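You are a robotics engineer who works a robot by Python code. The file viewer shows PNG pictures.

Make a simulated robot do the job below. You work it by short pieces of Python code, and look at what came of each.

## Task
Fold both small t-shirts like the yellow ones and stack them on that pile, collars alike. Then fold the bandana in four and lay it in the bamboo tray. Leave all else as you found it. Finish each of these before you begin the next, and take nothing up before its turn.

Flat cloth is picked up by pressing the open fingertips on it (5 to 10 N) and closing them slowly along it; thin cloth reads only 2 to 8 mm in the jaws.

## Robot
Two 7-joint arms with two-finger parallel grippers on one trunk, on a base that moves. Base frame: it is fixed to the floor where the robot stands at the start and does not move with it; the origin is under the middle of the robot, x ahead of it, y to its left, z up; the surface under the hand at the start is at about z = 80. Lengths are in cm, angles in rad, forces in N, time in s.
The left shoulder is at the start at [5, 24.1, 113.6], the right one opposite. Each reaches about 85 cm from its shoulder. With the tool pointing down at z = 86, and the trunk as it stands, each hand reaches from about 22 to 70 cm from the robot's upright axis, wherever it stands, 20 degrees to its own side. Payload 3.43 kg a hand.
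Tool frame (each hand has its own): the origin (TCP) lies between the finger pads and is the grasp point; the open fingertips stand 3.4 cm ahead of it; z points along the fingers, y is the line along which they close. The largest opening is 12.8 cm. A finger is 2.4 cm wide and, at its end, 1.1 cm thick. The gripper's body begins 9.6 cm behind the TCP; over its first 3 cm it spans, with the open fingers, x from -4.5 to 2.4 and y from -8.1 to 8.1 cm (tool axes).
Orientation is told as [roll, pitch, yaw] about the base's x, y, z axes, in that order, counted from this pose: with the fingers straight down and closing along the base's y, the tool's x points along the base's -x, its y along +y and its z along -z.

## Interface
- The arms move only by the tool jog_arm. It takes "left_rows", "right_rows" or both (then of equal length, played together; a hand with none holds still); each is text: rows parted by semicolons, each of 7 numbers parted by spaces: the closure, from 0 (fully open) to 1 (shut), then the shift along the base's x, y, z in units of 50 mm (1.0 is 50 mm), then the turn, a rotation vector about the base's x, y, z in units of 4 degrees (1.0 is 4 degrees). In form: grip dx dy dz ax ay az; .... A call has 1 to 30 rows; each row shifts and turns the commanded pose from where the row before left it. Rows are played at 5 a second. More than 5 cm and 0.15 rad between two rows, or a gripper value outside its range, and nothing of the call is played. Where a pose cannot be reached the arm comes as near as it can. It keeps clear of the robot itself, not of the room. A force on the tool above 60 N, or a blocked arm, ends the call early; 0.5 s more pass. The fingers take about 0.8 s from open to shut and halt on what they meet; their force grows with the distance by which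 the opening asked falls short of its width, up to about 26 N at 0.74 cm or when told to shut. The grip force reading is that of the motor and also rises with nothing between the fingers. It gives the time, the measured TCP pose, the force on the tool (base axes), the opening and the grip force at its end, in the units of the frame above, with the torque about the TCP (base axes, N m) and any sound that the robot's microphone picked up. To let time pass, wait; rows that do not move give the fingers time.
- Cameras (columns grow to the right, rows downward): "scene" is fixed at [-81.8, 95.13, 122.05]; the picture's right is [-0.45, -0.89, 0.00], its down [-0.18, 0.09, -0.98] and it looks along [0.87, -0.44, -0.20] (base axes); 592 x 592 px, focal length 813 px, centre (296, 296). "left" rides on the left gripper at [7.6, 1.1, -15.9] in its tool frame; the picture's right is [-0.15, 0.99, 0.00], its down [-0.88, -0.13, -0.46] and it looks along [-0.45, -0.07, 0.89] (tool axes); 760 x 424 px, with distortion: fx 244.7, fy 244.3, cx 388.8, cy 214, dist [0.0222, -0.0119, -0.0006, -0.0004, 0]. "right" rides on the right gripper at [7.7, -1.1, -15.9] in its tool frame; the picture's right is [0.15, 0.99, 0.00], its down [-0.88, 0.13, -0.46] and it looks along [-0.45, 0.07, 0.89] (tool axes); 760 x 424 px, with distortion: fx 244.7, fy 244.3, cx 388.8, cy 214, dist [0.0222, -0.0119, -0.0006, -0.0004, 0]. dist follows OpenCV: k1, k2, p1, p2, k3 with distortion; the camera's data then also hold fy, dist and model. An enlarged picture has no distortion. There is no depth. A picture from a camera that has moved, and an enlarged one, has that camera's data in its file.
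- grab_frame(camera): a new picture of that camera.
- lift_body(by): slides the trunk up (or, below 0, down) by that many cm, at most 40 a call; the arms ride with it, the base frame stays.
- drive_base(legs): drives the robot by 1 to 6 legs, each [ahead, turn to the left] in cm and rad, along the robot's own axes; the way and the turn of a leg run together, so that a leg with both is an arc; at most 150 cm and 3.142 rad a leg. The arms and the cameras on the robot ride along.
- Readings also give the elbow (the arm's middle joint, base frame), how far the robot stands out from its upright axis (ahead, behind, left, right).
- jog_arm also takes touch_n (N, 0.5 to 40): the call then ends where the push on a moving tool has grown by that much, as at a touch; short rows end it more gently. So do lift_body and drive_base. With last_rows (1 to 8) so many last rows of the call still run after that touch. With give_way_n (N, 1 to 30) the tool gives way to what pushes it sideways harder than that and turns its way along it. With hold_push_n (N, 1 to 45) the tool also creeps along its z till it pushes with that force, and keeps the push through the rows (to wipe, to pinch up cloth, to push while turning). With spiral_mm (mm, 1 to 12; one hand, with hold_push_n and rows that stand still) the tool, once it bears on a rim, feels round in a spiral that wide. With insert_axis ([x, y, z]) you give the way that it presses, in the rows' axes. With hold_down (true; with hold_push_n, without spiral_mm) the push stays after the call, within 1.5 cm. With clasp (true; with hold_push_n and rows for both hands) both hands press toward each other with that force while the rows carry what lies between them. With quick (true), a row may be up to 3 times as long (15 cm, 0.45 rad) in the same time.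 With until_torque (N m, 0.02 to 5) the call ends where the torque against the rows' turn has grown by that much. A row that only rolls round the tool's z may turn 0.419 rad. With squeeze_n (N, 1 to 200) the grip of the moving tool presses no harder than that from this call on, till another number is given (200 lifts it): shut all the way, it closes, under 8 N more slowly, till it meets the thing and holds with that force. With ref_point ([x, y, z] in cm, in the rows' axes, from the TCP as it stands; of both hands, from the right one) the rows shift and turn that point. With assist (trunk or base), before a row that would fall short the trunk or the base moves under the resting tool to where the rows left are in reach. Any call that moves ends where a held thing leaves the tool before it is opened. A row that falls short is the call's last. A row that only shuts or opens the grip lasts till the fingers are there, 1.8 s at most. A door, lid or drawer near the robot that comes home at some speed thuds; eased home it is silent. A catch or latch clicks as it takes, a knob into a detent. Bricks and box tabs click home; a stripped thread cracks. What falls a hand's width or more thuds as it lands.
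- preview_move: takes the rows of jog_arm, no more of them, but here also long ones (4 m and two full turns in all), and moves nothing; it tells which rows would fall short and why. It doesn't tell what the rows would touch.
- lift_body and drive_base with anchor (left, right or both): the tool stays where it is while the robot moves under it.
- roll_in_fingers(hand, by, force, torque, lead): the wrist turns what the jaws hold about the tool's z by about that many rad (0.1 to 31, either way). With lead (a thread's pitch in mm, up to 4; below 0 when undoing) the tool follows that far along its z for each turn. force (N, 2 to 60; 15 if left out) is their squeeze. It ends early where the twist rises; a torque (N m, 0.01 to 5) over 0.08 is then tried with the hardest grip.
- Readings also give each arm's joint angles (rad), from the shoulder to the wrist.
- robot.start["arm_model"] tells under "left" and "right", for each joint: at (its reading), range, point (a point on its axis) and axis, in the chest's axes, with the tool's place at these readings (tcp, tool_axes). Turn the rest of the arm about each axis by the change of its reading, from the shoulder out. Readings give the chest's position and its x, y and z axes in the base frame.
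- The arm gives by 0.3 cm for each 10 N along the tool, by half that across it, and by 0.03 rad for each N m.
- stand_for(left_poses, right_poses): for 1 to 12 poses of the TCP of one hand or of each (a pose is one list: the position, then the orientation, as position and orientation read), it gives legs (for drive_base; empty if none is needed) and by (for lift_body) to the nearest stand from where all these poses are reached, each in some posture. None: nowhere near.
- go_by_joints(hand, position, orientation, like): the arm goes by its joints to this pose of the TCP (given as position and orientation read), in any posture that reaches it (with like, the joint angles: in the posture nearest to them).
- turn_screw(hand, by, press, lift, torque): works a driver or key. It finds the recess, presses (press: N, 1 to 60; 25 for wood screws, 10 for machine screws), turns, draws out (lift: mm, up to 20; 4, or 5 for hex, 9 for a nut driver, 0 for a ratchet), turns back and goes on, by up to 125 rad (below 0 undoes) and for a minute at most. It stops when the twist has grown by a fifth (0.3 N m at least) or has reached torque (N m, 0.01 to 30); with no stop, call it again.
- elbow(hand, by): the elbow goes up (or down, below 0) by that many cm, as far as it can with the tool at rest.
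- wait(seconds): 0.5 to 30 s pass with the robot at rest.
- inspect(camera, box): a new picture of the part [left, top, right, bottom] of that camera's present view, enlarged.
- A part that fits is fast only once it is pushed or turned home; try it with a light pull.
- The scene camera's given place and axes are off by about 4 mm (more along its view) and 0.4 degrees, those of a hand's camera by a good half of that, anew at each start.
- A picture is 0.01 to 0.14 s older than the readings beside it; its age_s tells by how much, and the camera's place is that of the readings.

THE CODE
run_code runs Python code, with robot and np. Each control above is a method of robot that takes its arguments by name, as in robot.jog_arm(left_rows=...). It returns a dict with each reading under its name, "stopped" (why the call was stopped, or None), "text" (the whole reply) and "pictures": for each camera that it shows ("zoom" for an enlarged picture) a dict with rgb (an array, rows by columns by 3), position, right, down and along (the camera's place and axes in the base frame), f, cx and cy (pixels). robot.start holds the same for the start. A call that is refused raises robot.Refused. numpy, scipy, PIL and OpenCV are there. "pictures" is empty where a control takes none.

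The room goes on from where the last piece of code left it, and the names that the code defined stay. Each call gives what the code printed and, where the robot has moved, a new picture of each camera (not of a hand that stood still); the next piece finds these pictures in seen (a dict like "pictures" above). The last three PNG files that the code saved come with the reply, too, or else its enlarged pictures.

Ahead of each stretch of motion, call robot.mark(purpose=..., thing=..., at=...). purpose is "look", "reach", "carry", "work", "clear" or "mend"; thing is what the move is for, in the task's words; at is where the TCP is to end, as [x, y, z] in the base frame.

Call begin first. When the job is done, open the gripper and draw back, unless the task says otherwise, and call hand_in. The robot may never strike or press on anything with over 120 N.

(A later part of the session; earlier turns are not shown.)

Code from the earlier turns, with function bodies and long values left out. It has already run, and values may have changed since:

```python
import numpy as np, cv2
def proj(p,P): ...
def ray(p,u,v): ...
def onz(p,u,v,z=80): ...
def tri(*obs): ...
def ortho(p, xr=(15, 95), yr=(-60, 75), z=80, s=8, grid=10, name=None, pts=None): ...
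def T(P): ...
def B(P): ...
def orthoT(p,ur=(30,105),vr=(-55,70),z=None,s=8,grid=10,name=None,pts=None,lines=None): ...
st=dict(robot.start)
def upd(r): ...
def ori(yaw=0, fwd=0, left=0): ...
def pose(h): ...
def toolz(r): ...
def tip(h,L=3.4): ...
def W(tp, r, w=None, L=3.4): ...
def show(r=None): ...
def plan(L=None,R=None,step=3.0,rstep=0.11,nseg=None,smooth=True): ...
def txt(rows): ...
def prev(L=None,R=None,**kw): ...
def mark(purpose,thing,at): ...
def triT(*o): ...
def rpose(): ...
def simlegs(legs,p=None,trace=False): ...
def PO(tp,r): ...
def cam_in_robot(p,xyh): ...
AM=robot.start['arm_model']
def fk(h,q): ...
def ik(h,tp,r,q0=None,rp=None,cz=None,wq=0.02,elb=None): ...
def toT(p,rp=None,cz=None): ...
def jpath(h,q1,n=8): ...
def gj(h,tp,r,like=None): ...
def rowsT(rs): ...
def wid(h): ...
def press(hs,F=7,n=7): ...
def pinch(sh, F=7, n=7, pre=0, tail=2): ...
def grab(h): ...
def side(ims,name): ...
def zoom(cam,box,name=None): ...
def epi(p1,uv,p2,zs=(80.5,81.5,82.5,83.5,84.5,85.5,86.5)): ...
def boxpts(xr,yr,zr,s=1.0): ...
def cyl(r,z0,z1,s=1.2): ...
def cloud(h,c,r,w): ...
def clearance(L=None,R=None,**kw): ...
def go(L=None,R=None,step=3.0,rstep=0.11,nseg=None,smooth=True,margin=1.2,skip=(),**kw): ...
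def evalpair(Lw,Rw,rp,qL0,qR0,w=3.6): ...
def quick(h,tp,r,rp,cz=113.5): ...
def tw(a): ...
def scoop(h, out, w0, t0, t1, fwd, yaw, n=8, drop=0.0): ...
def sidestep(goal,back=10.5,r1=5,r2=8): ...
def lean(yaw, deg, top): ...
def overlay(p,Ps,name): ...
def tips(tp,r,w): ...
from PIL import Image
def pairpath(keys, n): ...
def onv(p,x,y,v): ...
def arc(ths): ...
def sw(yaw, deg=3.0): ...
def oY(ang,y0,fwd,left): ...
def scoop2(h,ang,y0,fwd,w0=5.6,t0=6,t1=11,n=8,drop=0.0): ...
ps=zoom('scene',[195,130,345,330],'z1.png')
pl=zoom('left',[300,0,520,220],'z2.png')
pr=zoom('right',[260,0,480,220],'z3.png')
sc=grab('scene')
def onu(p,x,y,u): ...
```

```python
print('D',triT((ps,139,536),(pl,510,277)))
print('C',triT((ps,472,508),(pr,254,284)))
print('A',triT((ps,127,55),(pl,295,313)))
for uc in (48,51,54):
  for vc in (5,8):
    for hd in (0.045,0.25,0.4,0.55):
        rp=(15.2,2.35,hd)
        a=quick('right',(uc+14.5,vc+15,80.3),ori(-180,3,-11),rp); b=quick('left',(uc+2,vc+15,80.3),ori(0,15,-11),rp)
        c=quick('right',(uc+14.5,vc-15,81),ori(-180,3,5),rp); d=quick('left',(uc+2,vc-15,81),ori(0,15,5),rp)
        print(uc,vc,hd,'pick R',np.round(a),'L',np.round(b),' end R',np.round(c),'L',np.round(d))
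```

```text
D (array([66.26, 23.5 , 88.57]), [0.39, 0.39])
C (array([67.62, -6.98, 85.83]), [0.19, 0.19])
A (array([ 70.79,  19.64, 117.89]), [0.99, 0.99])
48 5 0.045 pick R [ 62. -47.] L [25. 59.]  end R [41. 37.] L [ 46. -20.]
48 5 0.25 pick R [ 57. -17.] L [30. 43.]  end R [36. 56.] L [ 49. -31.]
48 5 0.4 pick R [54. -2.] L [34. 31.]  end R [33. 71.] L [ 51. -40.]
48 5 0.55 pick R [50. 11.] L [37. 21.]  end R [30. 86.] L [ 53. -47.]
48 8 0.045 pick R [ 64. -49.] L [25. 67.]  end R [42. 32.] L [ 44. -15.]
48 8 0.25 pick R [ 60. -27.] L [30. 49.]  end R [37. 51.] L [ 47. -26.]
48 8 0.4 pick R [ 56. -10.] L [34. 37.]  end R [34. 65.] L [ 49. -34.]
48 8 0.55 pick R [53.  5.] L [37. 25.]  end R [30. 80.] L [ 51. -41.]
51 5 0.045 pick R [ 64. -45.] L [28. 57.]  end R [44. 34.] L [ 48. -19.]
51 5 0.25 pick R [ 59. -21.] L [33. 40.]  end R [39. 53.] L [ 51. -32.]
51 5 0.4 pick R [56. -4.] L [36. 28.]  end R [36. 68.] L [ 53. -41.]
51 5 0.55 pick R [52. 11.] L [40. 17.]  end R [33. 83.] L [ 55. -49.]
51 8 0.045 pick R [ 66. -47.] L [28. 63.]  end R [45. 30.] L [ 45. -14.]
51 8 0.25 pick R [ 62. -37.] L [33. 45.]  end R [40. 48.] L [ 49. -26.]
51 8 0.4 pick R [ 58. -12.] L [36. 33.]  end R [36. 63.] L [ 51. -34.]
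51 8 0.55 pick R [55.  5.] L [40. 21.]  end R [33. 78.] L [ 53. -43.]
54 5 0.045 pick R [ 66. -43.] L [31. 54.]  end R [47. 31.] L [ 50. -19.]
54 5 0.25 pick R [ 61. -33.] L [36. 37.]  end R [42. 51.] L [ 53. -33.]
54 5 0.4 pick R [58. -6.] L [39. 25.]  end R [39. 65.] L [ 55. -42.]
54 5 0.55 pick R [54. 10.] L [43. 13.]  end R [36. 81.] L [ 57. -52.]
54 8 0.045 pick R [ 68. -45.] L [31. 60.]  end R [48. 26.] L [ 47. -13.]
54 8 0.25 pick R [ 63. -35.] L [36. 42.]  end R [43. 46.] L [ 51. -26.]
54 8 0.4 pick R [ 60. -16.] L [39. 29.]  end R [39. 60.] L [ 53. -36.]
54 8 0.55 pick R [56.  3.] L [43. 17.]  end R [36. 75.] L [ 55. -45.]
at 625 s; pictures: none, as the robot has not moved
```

```python
keys=[(73,115.5,27),(75,112,25),(70,107,22),(62,101,16),(53,94.5,8),(44,88,0)]
Ls=[((u,21.2,z),ori(90,f,-3)) for u,z,f in keys]
Rs=[((u,-4.7,z),ori(-90,f,4)) for u,z,f in keys]
print(prev(Ls,Rs,step=2.2)['text'][:600])
print(clearance(Ls,Rs,step=2.2))
```

```text
preview 26 rows: every row is in reach
every row is in reach
{}
at 625 s; pictures: scene
```

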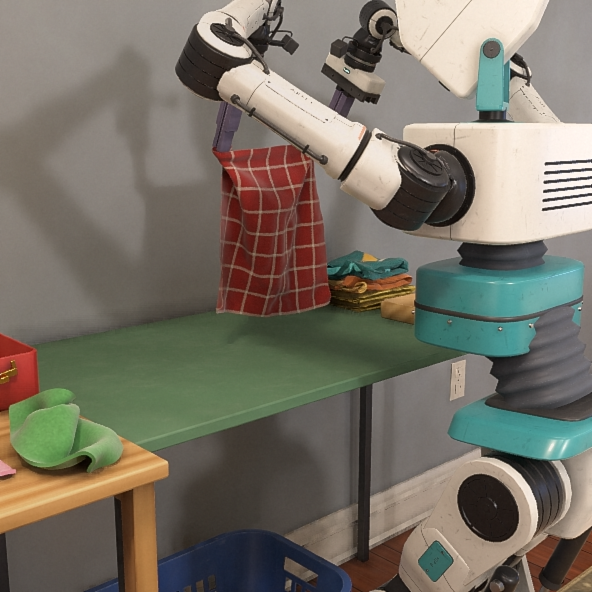

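```python
mark('work','bandana',(44,21.2,88))
r=go(Ls,Rs,step=2.2)
show()
zoom('scene',[200,250,440,400],'z1.png')
```

```text
left tip [44.03 21.19 87.95] z [-0.   -0.06 -1.  ] y [-1. -0.  0.] w 0.21 gf 25.6 F [ 0.26 -2.68  1.  ] j [ 1.9   0.94 -1.87  2.43 -1.46  1.35 -0.16]
right tip [43.94 -4.69 88.06] z [-0.    0.07 -1.  ] y [ 1. -0. -0.] w 0.17 gf 25.9 F [ 2.95 -4.19 -1.2 ] j [ 1.85  0.6  -1.79  2.36 -1.46  1.3   0.21]
t 630.7 robot [15.23  2.35] 0.045 chest z 113.85 stopped None
at 631 s; pictures: scene, right, left, z1.png
```

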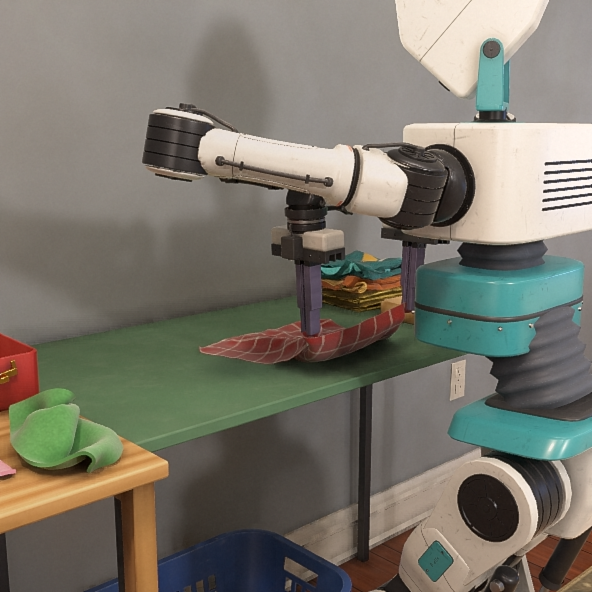

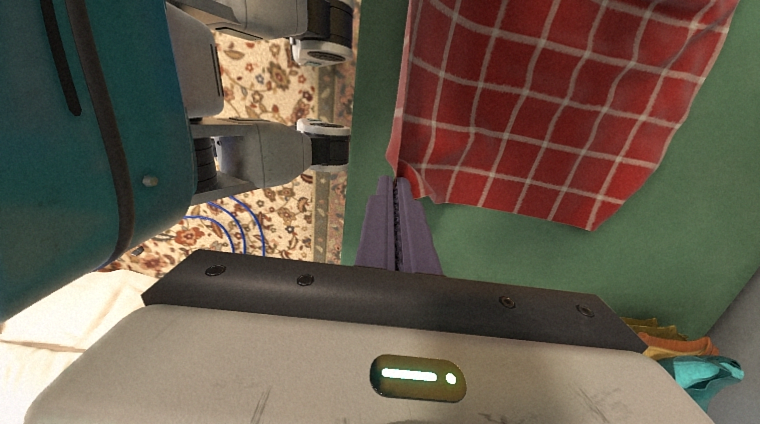

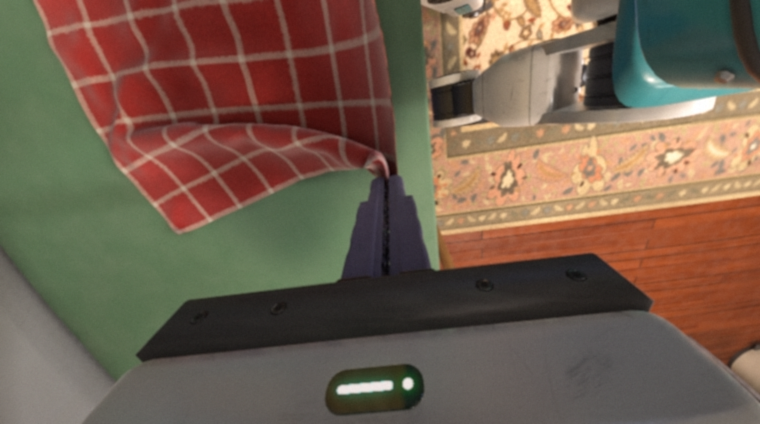

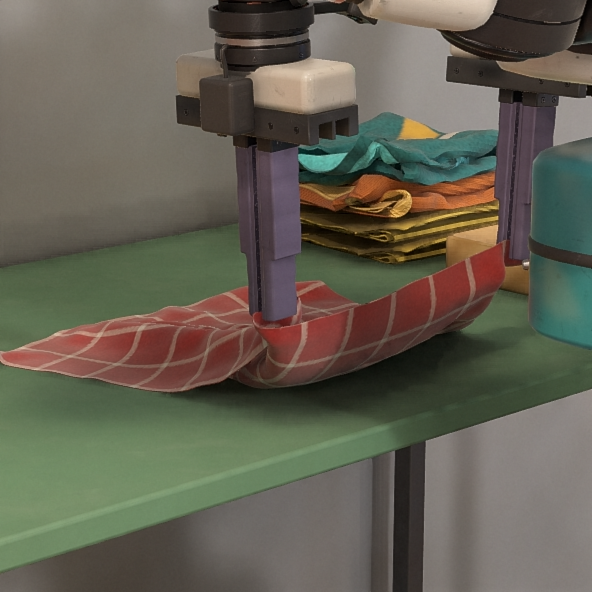

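```python
pl=seen['left'];pr=seen['right']
a=orthoT(pl,(36,82),(-16,36),z=80.3,s=14,grid=5);b=orthoT(pr,(36,82),(-16,36),z=80.3,s=14,grid=5)
I=Image.new('RGB',(a.width*2,a.height));I.paste(a,(0,0));I.paste(b,(a.width,0));I.save('o.png')
zl=zoom('left',[90,60,420,250],'z2.png');zr=zoom('right',[360,90,660,260],'z3.png')
```

```text
at 631 s; pictures: o.png, z2.png, z3.png
```

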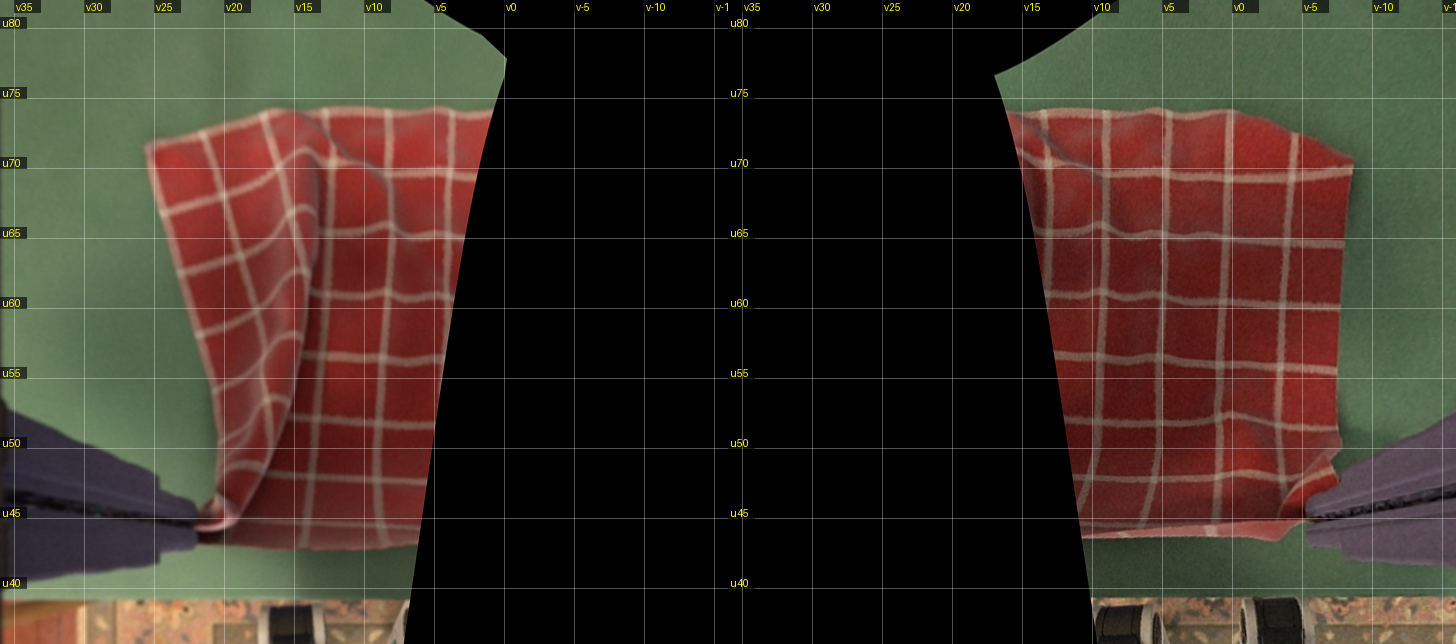

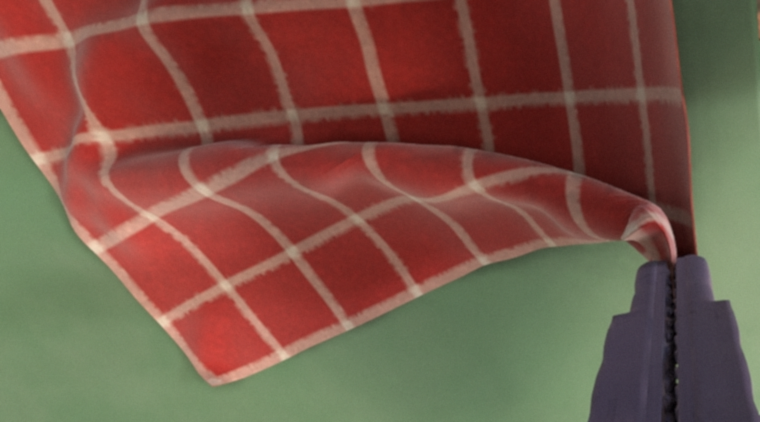

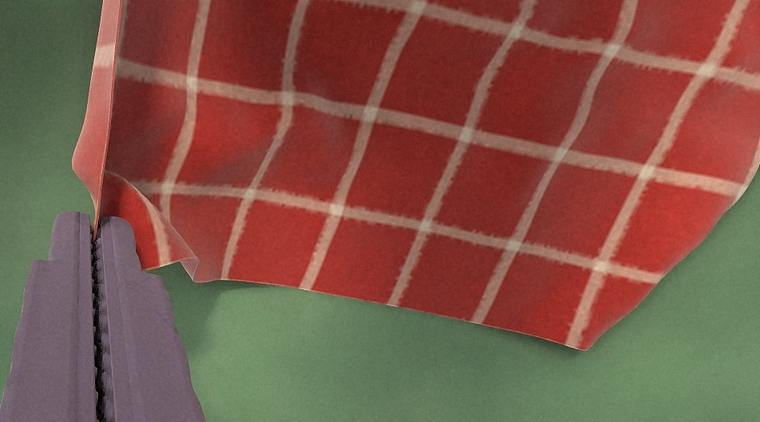

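```python
z1=zoom('scene',[265,295,365,375],'z1.png');z2=zoom('left',[320,120,447,200],'z2.png');z3=zoom('scene',[190,295,310,385],'z3.png')
```

```text
at 631 s; pictures: z1.png, z2.png, z3.png
```

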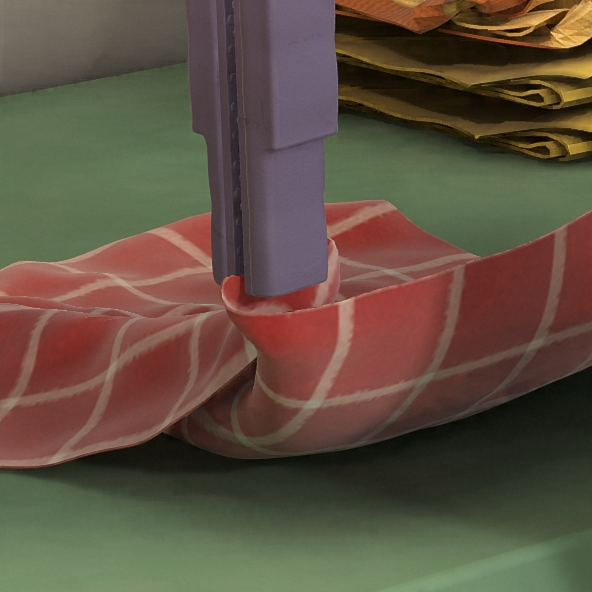

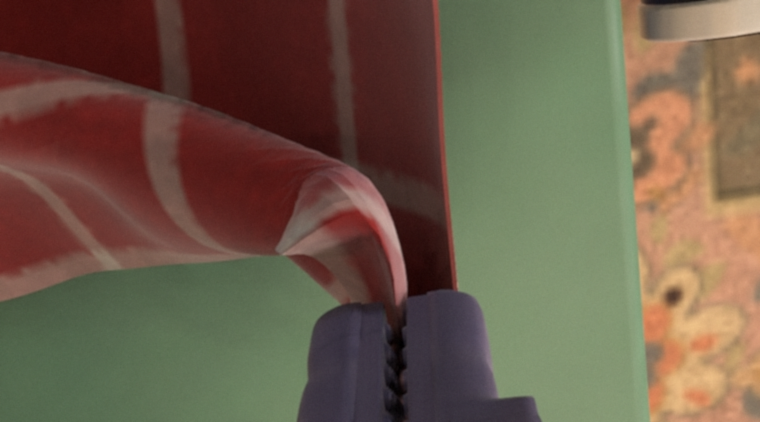

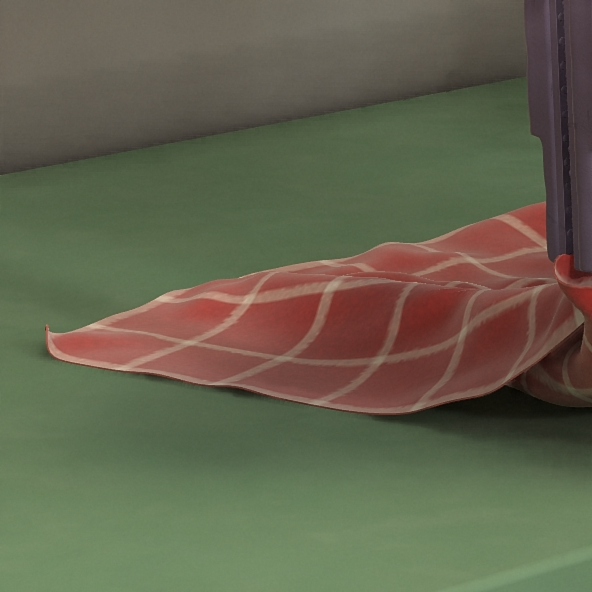

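```python
print(np.round(AM['left']['range'],2).tolist(),np.round(AM['right']['range'],2).tolist())
qL=np.array(st['left_joint angles']);qR=np.array(st['right_joint angles'])
def ikb(h,tp,r,rp):
    best=None
    for j7 in (-2,0,2):
        q0=(qL if h=='left' else qR).copy();q0[6]=j7
        q,e,el=ik(h,tp,r,q0=q0,rp=rp)
        if best is None or e<best[1]-0.05:best=(q,e)
    return best
for nm,tp,r in [('top',(74,22,117),ori(270,26,-3)),('near',(43,22,89),ori(270,0,-3)),('end',(68,22,82),ori(270,-15,-3))]:
    q,e=ikb('left',tp,r,rpose());print(nm,q.round(2),e)
for hd in (-0.5,-0.3,-0.1,0.1,0.3,0.45):
    rp=(15.2,2.35,hd);o=[]
    for v,l in ((-10.5,11),(21.5,-11),(21.5,0),(-10.5,0)):
        a=ikb('left',(66,v,80.5),ori(180,3,l),rp);b=ikb('right',(52,v,80.5),ori(0,12,l),rp);o.append((v,l,a[1],b[1]))
    print(hd,o)
for hd in (-0.5,-0.65,-0.8):
  for adv in (0,6):
    rp=(15.2+adv*np.cos(hd),2.35+adv*np.sin(hd),hd);o=[]
    for v,z,l in ((-40,99,-15),(-26,82,0),(-39,82,0)):
        a=ikb('left',(62,v,z),ori(180,8,l),rp);b=ikb('right',(49,v,z),ori(0,12,l),rp);o.append((v,a[1],b[1],b[0][6].round(2)))
    print('tray',hd,adv,o)
```

```text
[[-1.15, 2.97], [-0.4, 2.57], [-2.57, 2.57], [0.03, 2.51], [-2.86, 2.86], [-2.01, 2.01], [-3.0, 3.0]] [[-1.15, 2.97], [-0.4, 2.57], [-2.57, 2.57], [0.03, 2.51], [-2.86, 2.86], [-2.01, 2.01], [-3.0, 3.0]]
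top [ 2.32  0.51 -1.87  1.29 -1.23  1.45  2.27] 0.0
near [ 2.07  0.96 -2.    2.46 -1.39  1.3   2.94] 0.0
end [ 1.66  0.32 -2.02  0.94 -1.07  1.5   2.05] 0.0
-0.5 [(-10.5, 11, 0.0, 0.0), (21.5, -11, 0.0, 12.52), (21.5, 0, 0.0, 9.35), (-10.5, 0, 0.0, 0.0)]
-0.3 [(-10.5, 11, 0.0, 0.0), (21.5, -11, 0.0, 9.06), (21.5, 0, 0.0, 5.78), (-10.5, 0, 0.0, 0.0)]
-0.1 [(-10.5, 11, 0.0, 0.0), (21.5, -11, 0.0, 5.23), (21.5, 0, 0.0, 1.91), (-10.5, 0, 0.0, 0.0)]
0.1 [(-10.5, 11, 4.29, 0.0), (21.5, -11, 0.0, 1.12), (21.5, 0, 0.0, 0.0), (-10.5, 0, 1.44, 0.0)]
0.3 [(-10.5, 11, 8.75, 1.58), (21.5, -11, 0.0, 0.0), (21.5, 0, 0.0, 0.0), (-10.5, 0, 5.93, 0.67)]
0.45 [(-10.5, 11, 12.09, 3.74), (21.5, -11, 0.0, 0.0), (21.5, 0, 0.0, 0.0), (-10.5, 0, 9.34, 3.04)]
tray -0.5 0 [(-40, 0.72, 0.0, np.float64(-2.52)), (-26, 0.0, 0.0, np.float64(-2.16)), (-39, 4.0, 0.0, np.float64(-2.61))]
tray -0.5 6 [(-40, 0.0, 0.0, np.float64(-2.38)), (-26, 0.0, 0.0, np.float64(-1.97)), (-39, 1.52, 0.0, np.float64(-2.46))]
tray -0.65 0 [(-40, 0.0, 0.0, np.float64(-2.6)), (-26, 0.0, 0.0, np.float64(-2.28)), (-39, 1.12, 0.0, np.float64(-2.7))]
tray -0.65 6 [(-40, 0.0, 0.0, np.float64(-2.44)), (-26, 0.0, 0.0, np.float64(-2.06)), (-39, 0.0, 0.0, np.float64(-2.51))]
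tray -0.8 0 [(-40, 0.0, 0.0, np.float64(-2.7)), (-26, 0.0, 0.0, np.float64(-2.4)), (-39, 0.0, 0.0, np.float64(-2.81))]
tray -0.8 6 [(-40, 0.0, 0.0, np.float64(-2.52)), (-26, 0.0, 0.0, np.float64(-2.18)), (-39, 0.0, 0.0, np.float64(-2.6))]
at 631 s; pictures: none, as the robot has not moved
```

```python
Ls=[((50,20.8,96),ori(135,7,-3)),((58,20.5,104),ori(180,14,-3)),((66,20.3,111),ori(225,20,-3)),((73,20.2,117.5),ori(266,25,-3))]
Rs=[((50,-5.2,96),ori(-90,7,4)),((58,-6.0,104),ori(-90,14,4)),((66,-7.0,111),ori(-90,20,4)),((73,-8.1,117.5),ori(-90,25,4))]
mark('mend','bandana',(73,20.2,117.5))
r=go(Ls,Rs,step=2.5,rstep=0.13)
show()
ps=zoom('scene',[170,120,380,330],'z1.png')
```

```text
left tip [ 72.91  20.21 117.51] z [ 0.42 -0.05 -0.91] y [ 0.9  -0.06  0.42] w 0.21 gf 25.8 F [-1.88 -2.89 -1.4 ] j [ 2.33  0.47 -1.85  1.3  -1.21  1.48  2.24]
right tip [ 73.07  -8.09 117.5 ] z [ 0.42  0.07 -0.9 ] y [ 0.91 -0.01  0.42] w 0.17 gf 26.2 F [ 1.51 -3.77 -2.4 ] j [ 2.18  0.47 -1.57  1.34 -1.41  1.64 -0.64]
t 636.7 robot [15.23  2.35] 0.045 chest z 113.86 stopped None
at 638 s; pictures: scene, right, left, z1.png
```

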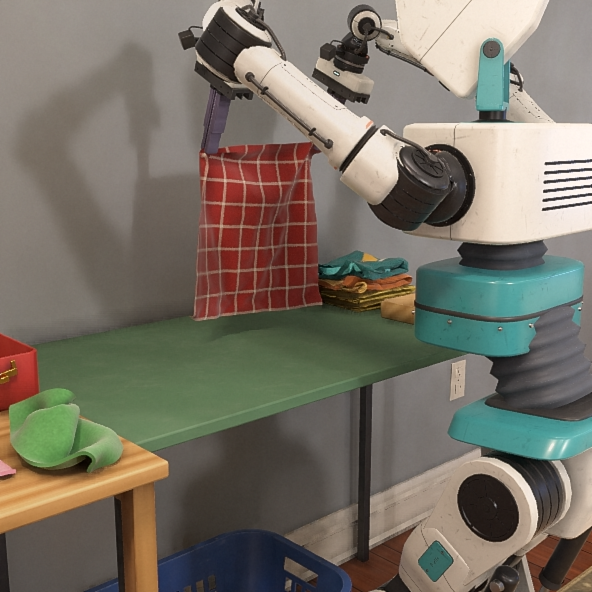

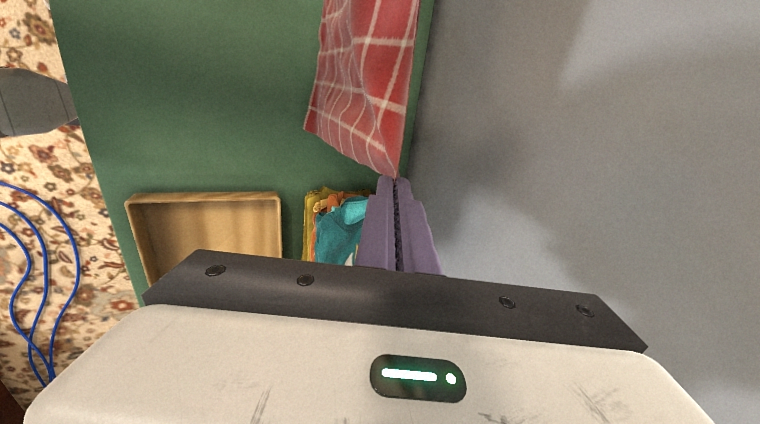

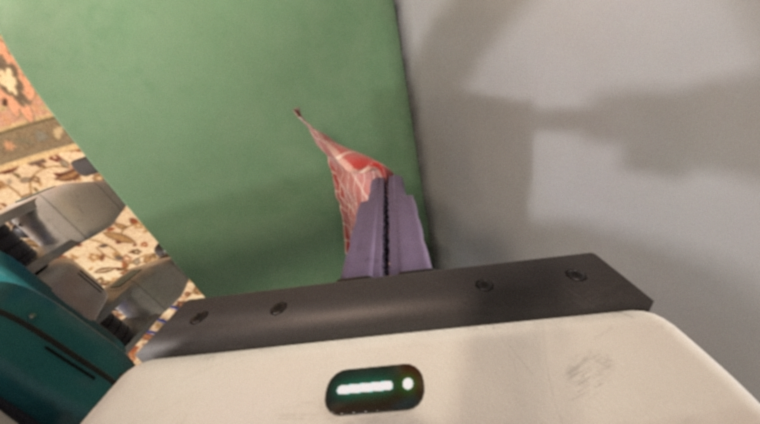

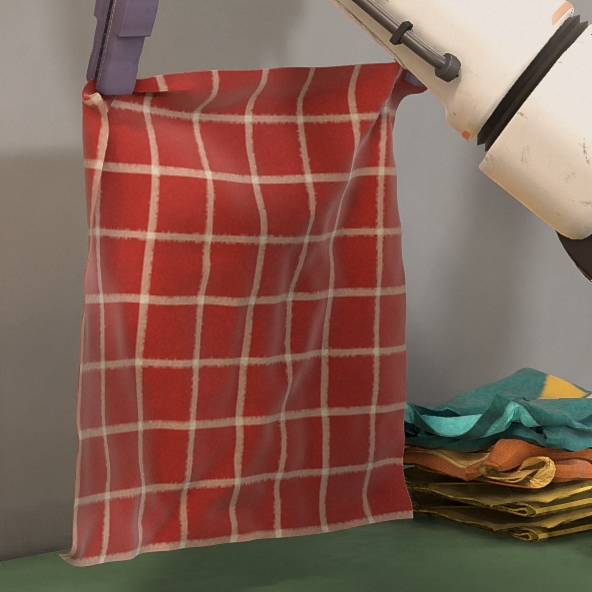

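```python
ps=zoom('scene',[185,110,335,260],'z1.png');z2=zoom('left',[280,90,440,220],'z2.png');z3=zoom('right',[290,60,470,200],'z3.png')
sc=grab('scene')
print('D',triT((sc,194,319),(seen['left'],297,111)));print('C',triT((sc,322,304),(seen['right'],304,127)))
```

```text
D (array([70.94, 26.05, 86.74]), [0.14, 0.14])
C (array([70.61, -7.41, 84.78]), [0.42, 0.42])
at 638 s; pictures: z1.png, z2.png, z3.png
```

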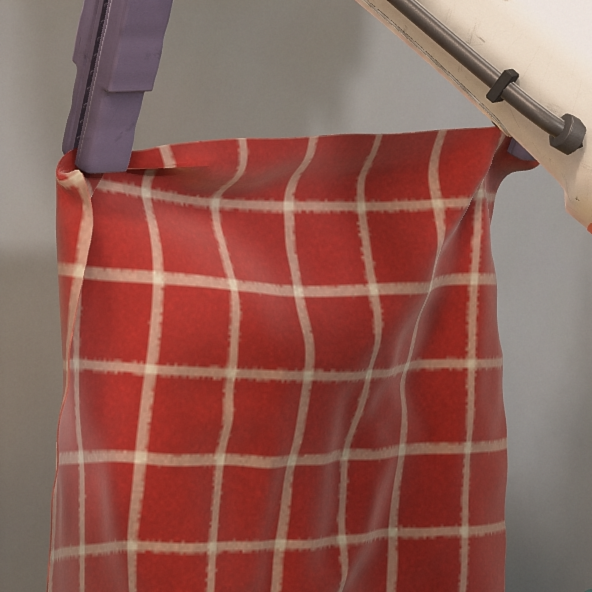

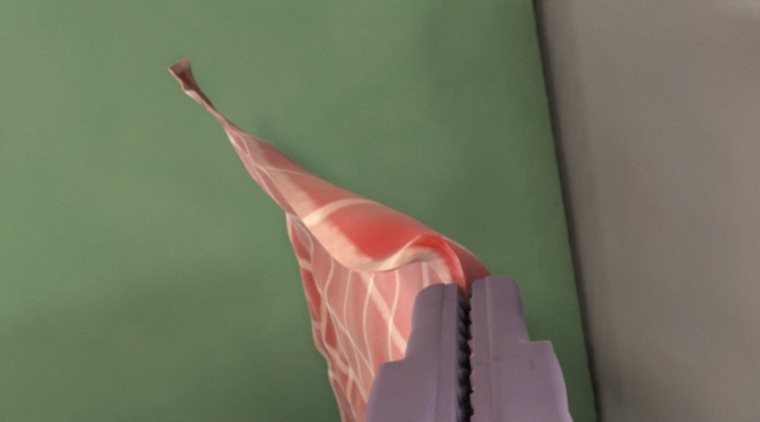

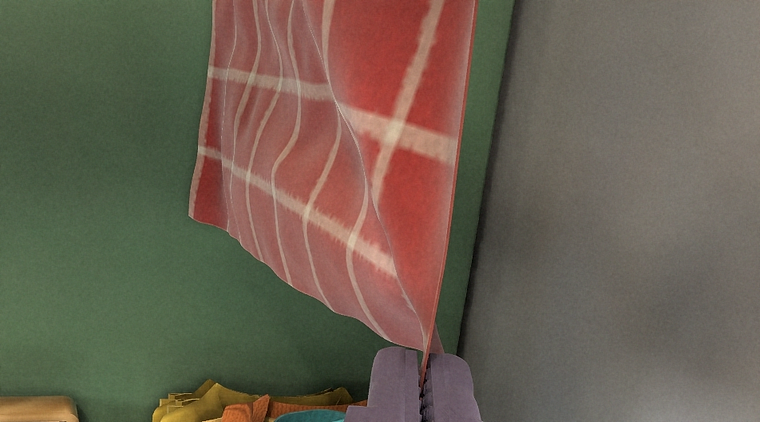

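```python
keys=[(72.8,114.8,21,-0.9,266),(70.3,112.2,18,-1.6,265),(64,108.3,14,-1.8,263),(57,102.8,10,-1.8,261),(50,96,5,-1.8,259),(43,88.7,0,-1.8,257)]
Ls=[((u,20.5+dv,z),ori(y,f,-3)) for u,z,f,dv,y in keys]
Rs=[((u,-8.4+dv,z),ori(-90,f,4)) for u,z,f,dv,y in keys]
mark('work','bandana',(43,18.7,88.7))
r=go(Ls,Rs,step=2.0)
show()
pl=grab('left');pr=grab('right')
a=orthoT(pl,(36,82),(-18,34),z=80.3,s=14,grid=5);b=orthoT(pr,(36,82),(-18,34),z=80.3,s=14,grid=5)
I=Image.new('RGB',(a.width*2,a.height));I.paste(a,(0,0));I.paste(b,(a.width,0));I.save('o.png')
zoom('scene',[200,250,440,400],'z1.png')
```

```text
left tip [43.02 18.69 88.7 ] z [ 0.   -0.05 -1.  ] y [ 0.97 -0.22  0.01] w 0.21 gf 25.8 F [ 0.18 -3.7   0.4 ] j [ 2.13  0.77 -2.06  2.44 -1.36  1.18  2.83]
right tip [ 42.92 -10.19  88.65] z [-0.    0.07 -1.  ] y [ 1. -0. -0.] w 0.17 gf 25.8 F [ 4.25 -4.36  1.2 ] j [ 1.85  0.83 -1.76  2.49 -1.45  1.36  0.11]
t 643.3 robot [15.23  2.35] 0.045 chest z 113.76 stopped None
at 643 s; pictures: scene, right, left, o.png, z1.png
```

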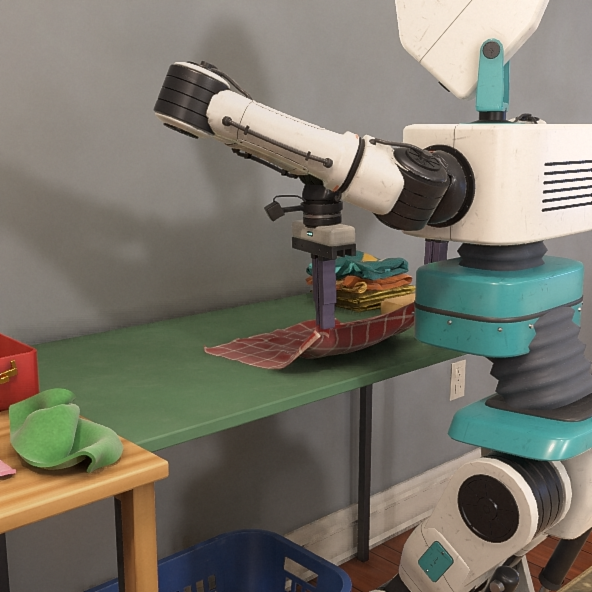

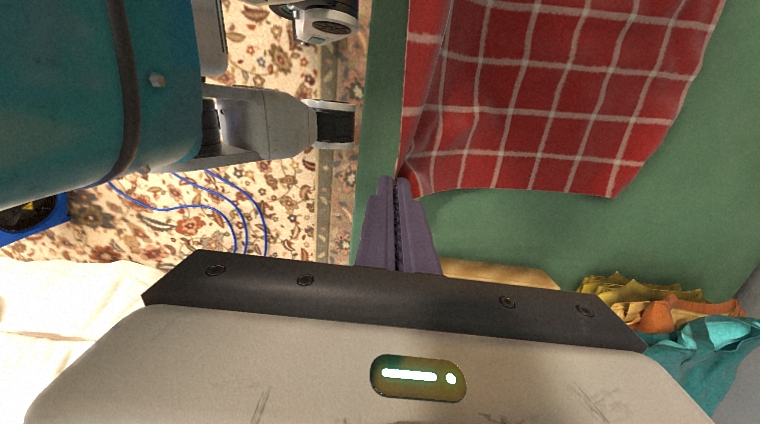

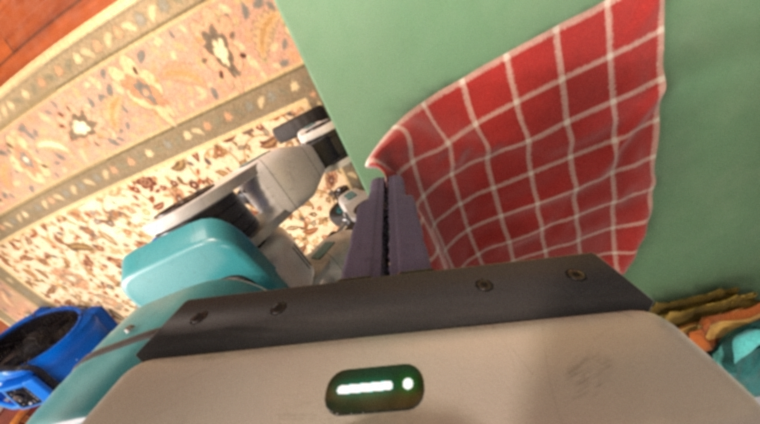

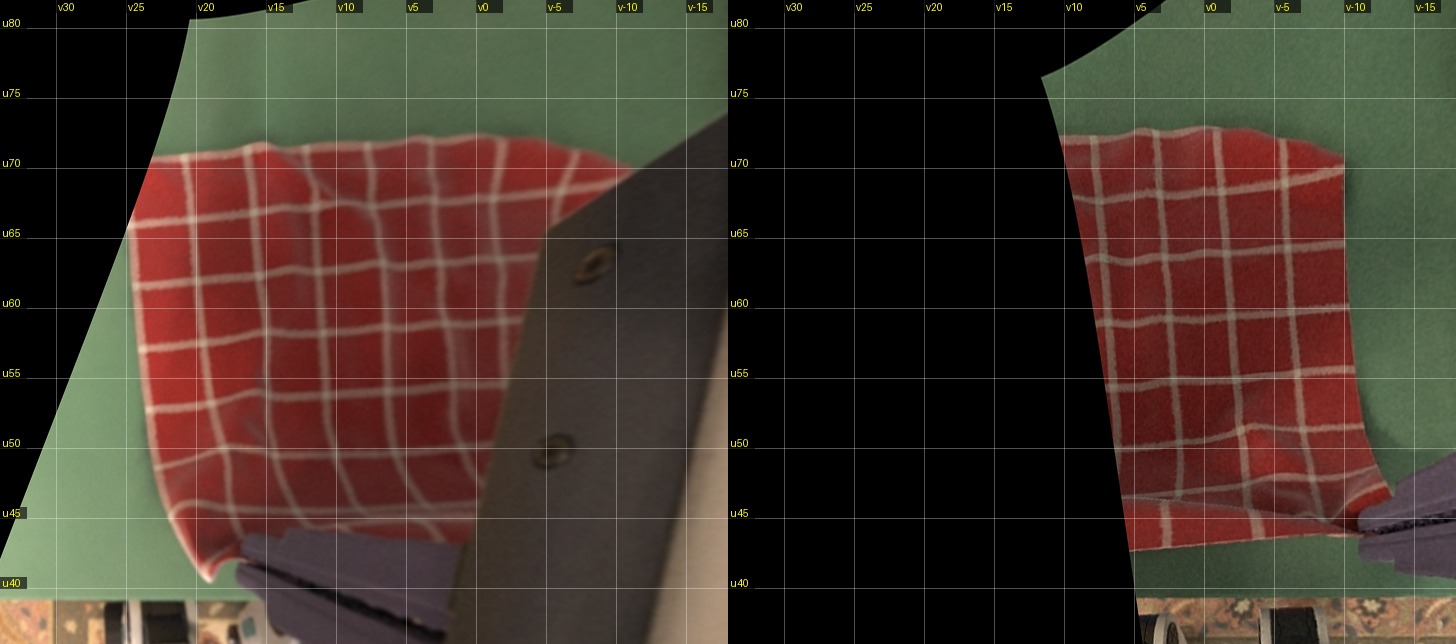

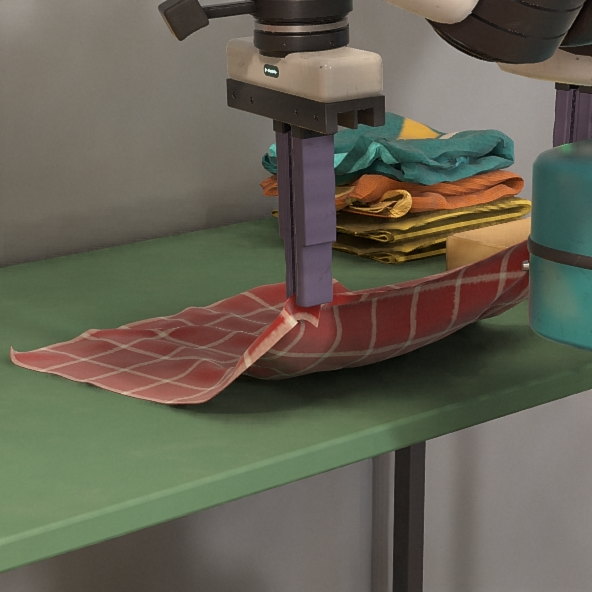

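```python
z1=zoom('scene',[260,300,360,360],'z1.png');z2=zoom('right',[560,60,740,220],'z2.png')
print([l for l in st['text'].split('\n') if 'stand' in l][:3] if 'text' in st else st.keys())
for u,z,f in ((37,88,-15),(35,87,-22)):
    Ls=[((u,18.7,z),ori(257,f,-3))];Rs=[((u,-10.2,z),ori(-90,f,4))]
    print(prev(Ls,Rs,step=2)['text'][:300])
```

```text
['stands out: [35.0, 28.0, 51.0, 52.0]']
preview 4 rows: every row is in reach
every row is in reach
preview 5 rows: every row is in reach
every row is in reach
at 643 s; pictures: scene, z1.png, z2.png
```

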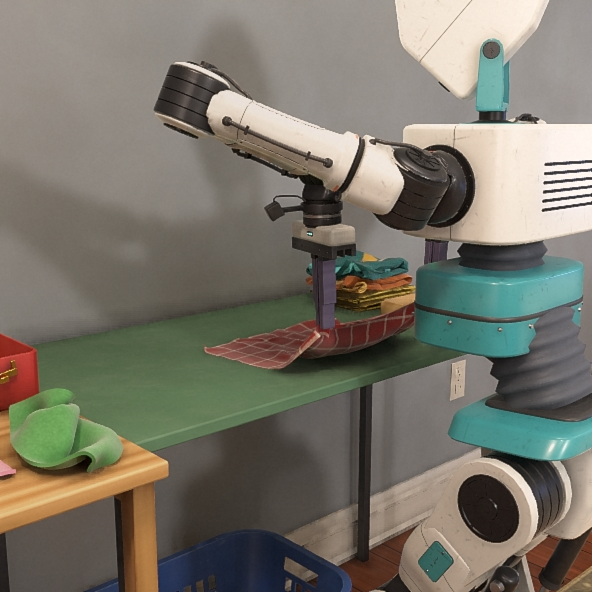

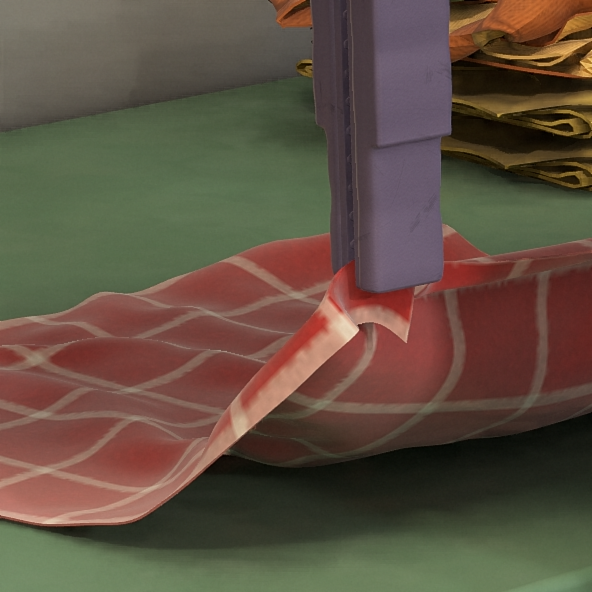

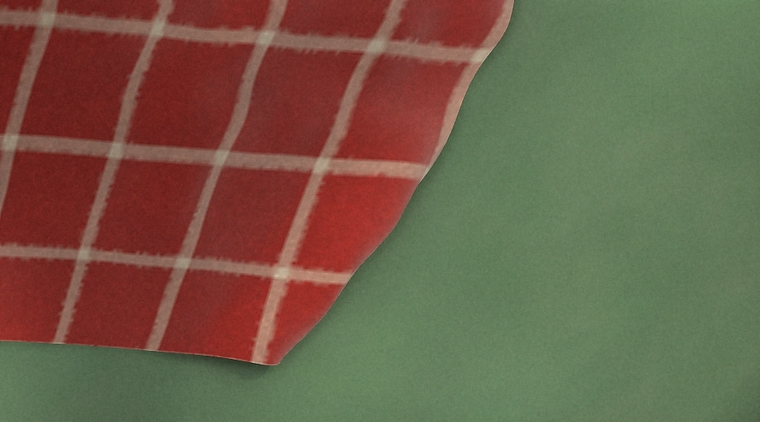

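```python
mark('work','bandana',(36.8,18.9,88))
r=go([((36.8,18.9,88),ori(257,-16,-3))],[((36.8,-10.0,88),ori(-90,-16,4))],step=1.5)
show()
pl=grab('left');pr=grab('right')
a=orthoT(pl,(32,78),(-18,34),z=80.3,s=14,grid=5);b=orthoT(pr,(32,78),(-18,34),z=80.3,s=14,grid=5)
I=Image.new('RGB',(a.width*2,a.height));I.paste(a,(0,0));I.paste(b,(a.width,0));I.save('o.png')
zoom('scene',[200,250,440,400],'z1.png')
```

```text
left tip [36.8  18.95 87.98] z [-0.28 -0.05 -0.96] y [ 0.94 -0.23 -0.26] w 0.21 gf 25.7 F [ 0.77 -3.45 -0.3 ] j [ 2.04  0.78 -2.06  2.4  -1.14  1.23  2.71]
right tip [ 36.8  -10.    88.09] z [-0.27  0.07 -0.96] y [ 0.96  0.01 -0.27] w 0.17 gf 26.2 F [ 3.4  -4.42 -0.2 ] j [ 1.78  0.83 -1.77  2.45 -1.25  1.35  0.04]
t 644.9 robot [15.23  2.35] 0.045 chest z 113.85 stopped None
at 645 s; pictures: scene, right, left, o.png, z1.png
```

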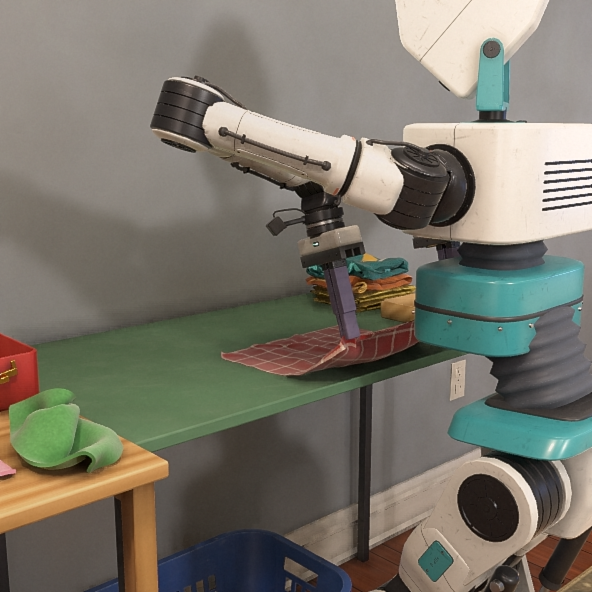

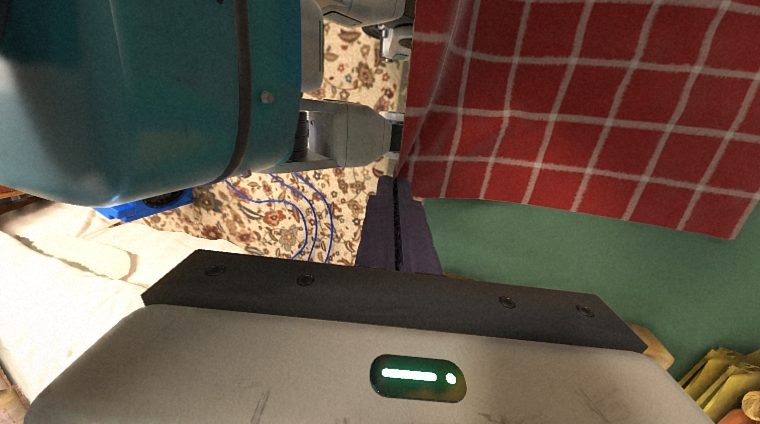

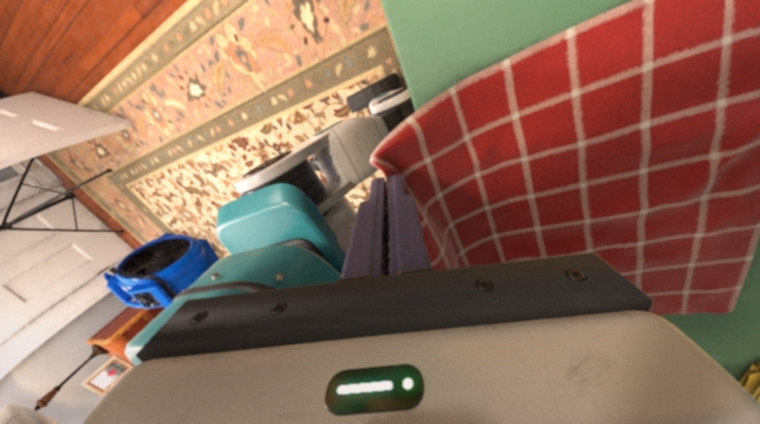

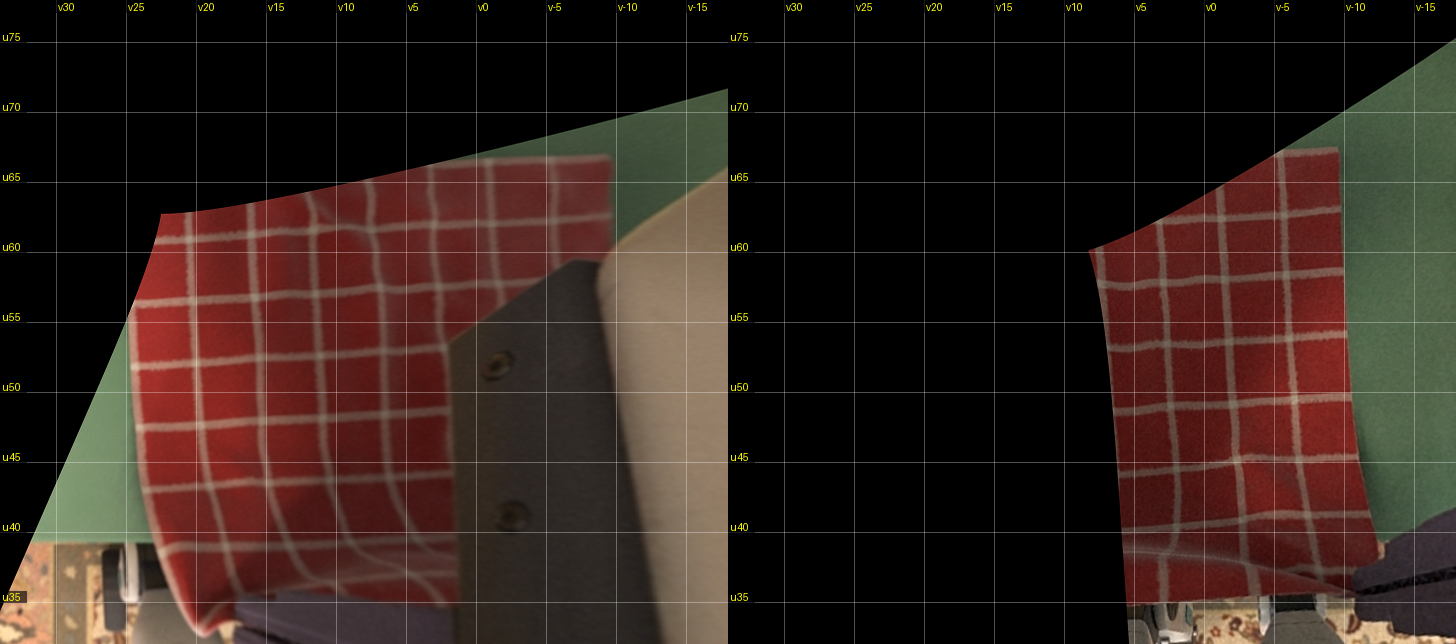

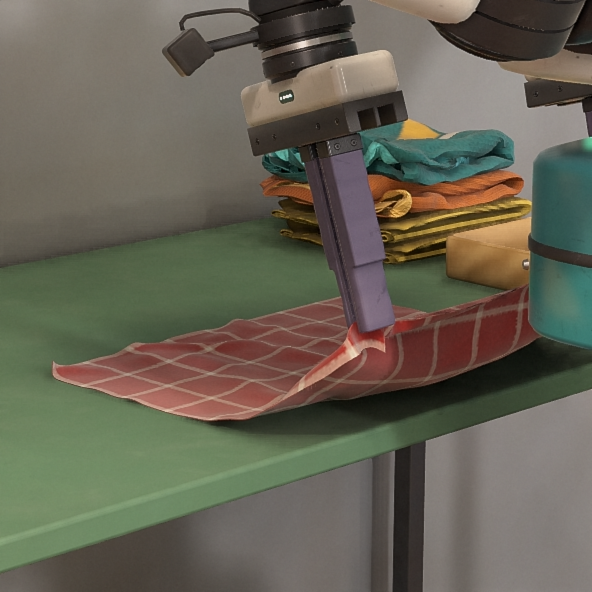

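```python
Ls=[((42.3,19.2,91.6),ori(260,-12,-3)),((48.5,19.6,92.2),ori(264,-12,-3)),((54.5,19.9,90),ori(268,-16,-2)),((59,20.1,86),ori(271,-20,-1)),((61.3,20.2,82.0),ori(273,-23,0))]
Rs=[((43,-9.6,92.6),ori(-90,-12,4)),((50,-9.2,93.6),ori(-89,-12,4)),((57,-8.8,91.2),ori(-88,-16,3)),((62,-8.5,86.6),ori(-87,-20,1)),((64.7,-8.3,82.0),ori(-87,-23,0))]
mark('work','bandana',(61.3,20.2,82))
r=go(Ls,Rs,step=1.7)
show()
pl=grab('left');pr=grab('right')
a=orthoT(pl,(38,78),(-18,34),z=80.5,s=14,grid=5);b=orthoT(pr,(38,78),(-18,34),z=80.5,s=14,grid=5)
I=Image.new('RGB',(a.width*2,a.height));I.paste(a,(0,0));I.paste(b,(a.width,0));I.save('o.png')
zoom('scene',[200,270,400,400],'z1.png')
```

```text
left tip [61.29 20.17 81.96] z [-0.38  0.   -0.92] y [ 0.92  0.05 -0.38] w 0.21 gf 26.2 F [-2.22 -2.27  1.3 ] j [ 1.71  0.33 -2.09  1.16 -1.    1.51  2.26]
right tip [64.7  -8.3  81.88] z [-0.39  0.   -0.92] y [ 0.92  0.05 -0.39] w 0.17 gf 25.8 F [ 2.71 -4.64  0.6 ] j [ 1.54  0.29 -1.79  0.99 -1.2   1.66 -0.9 ]
t 650.2 robot [15.23  2.35] 0.045 chest z 113.92 stopped None
at 650 s; pictures: scene, right, left, o.png, z1.png
```

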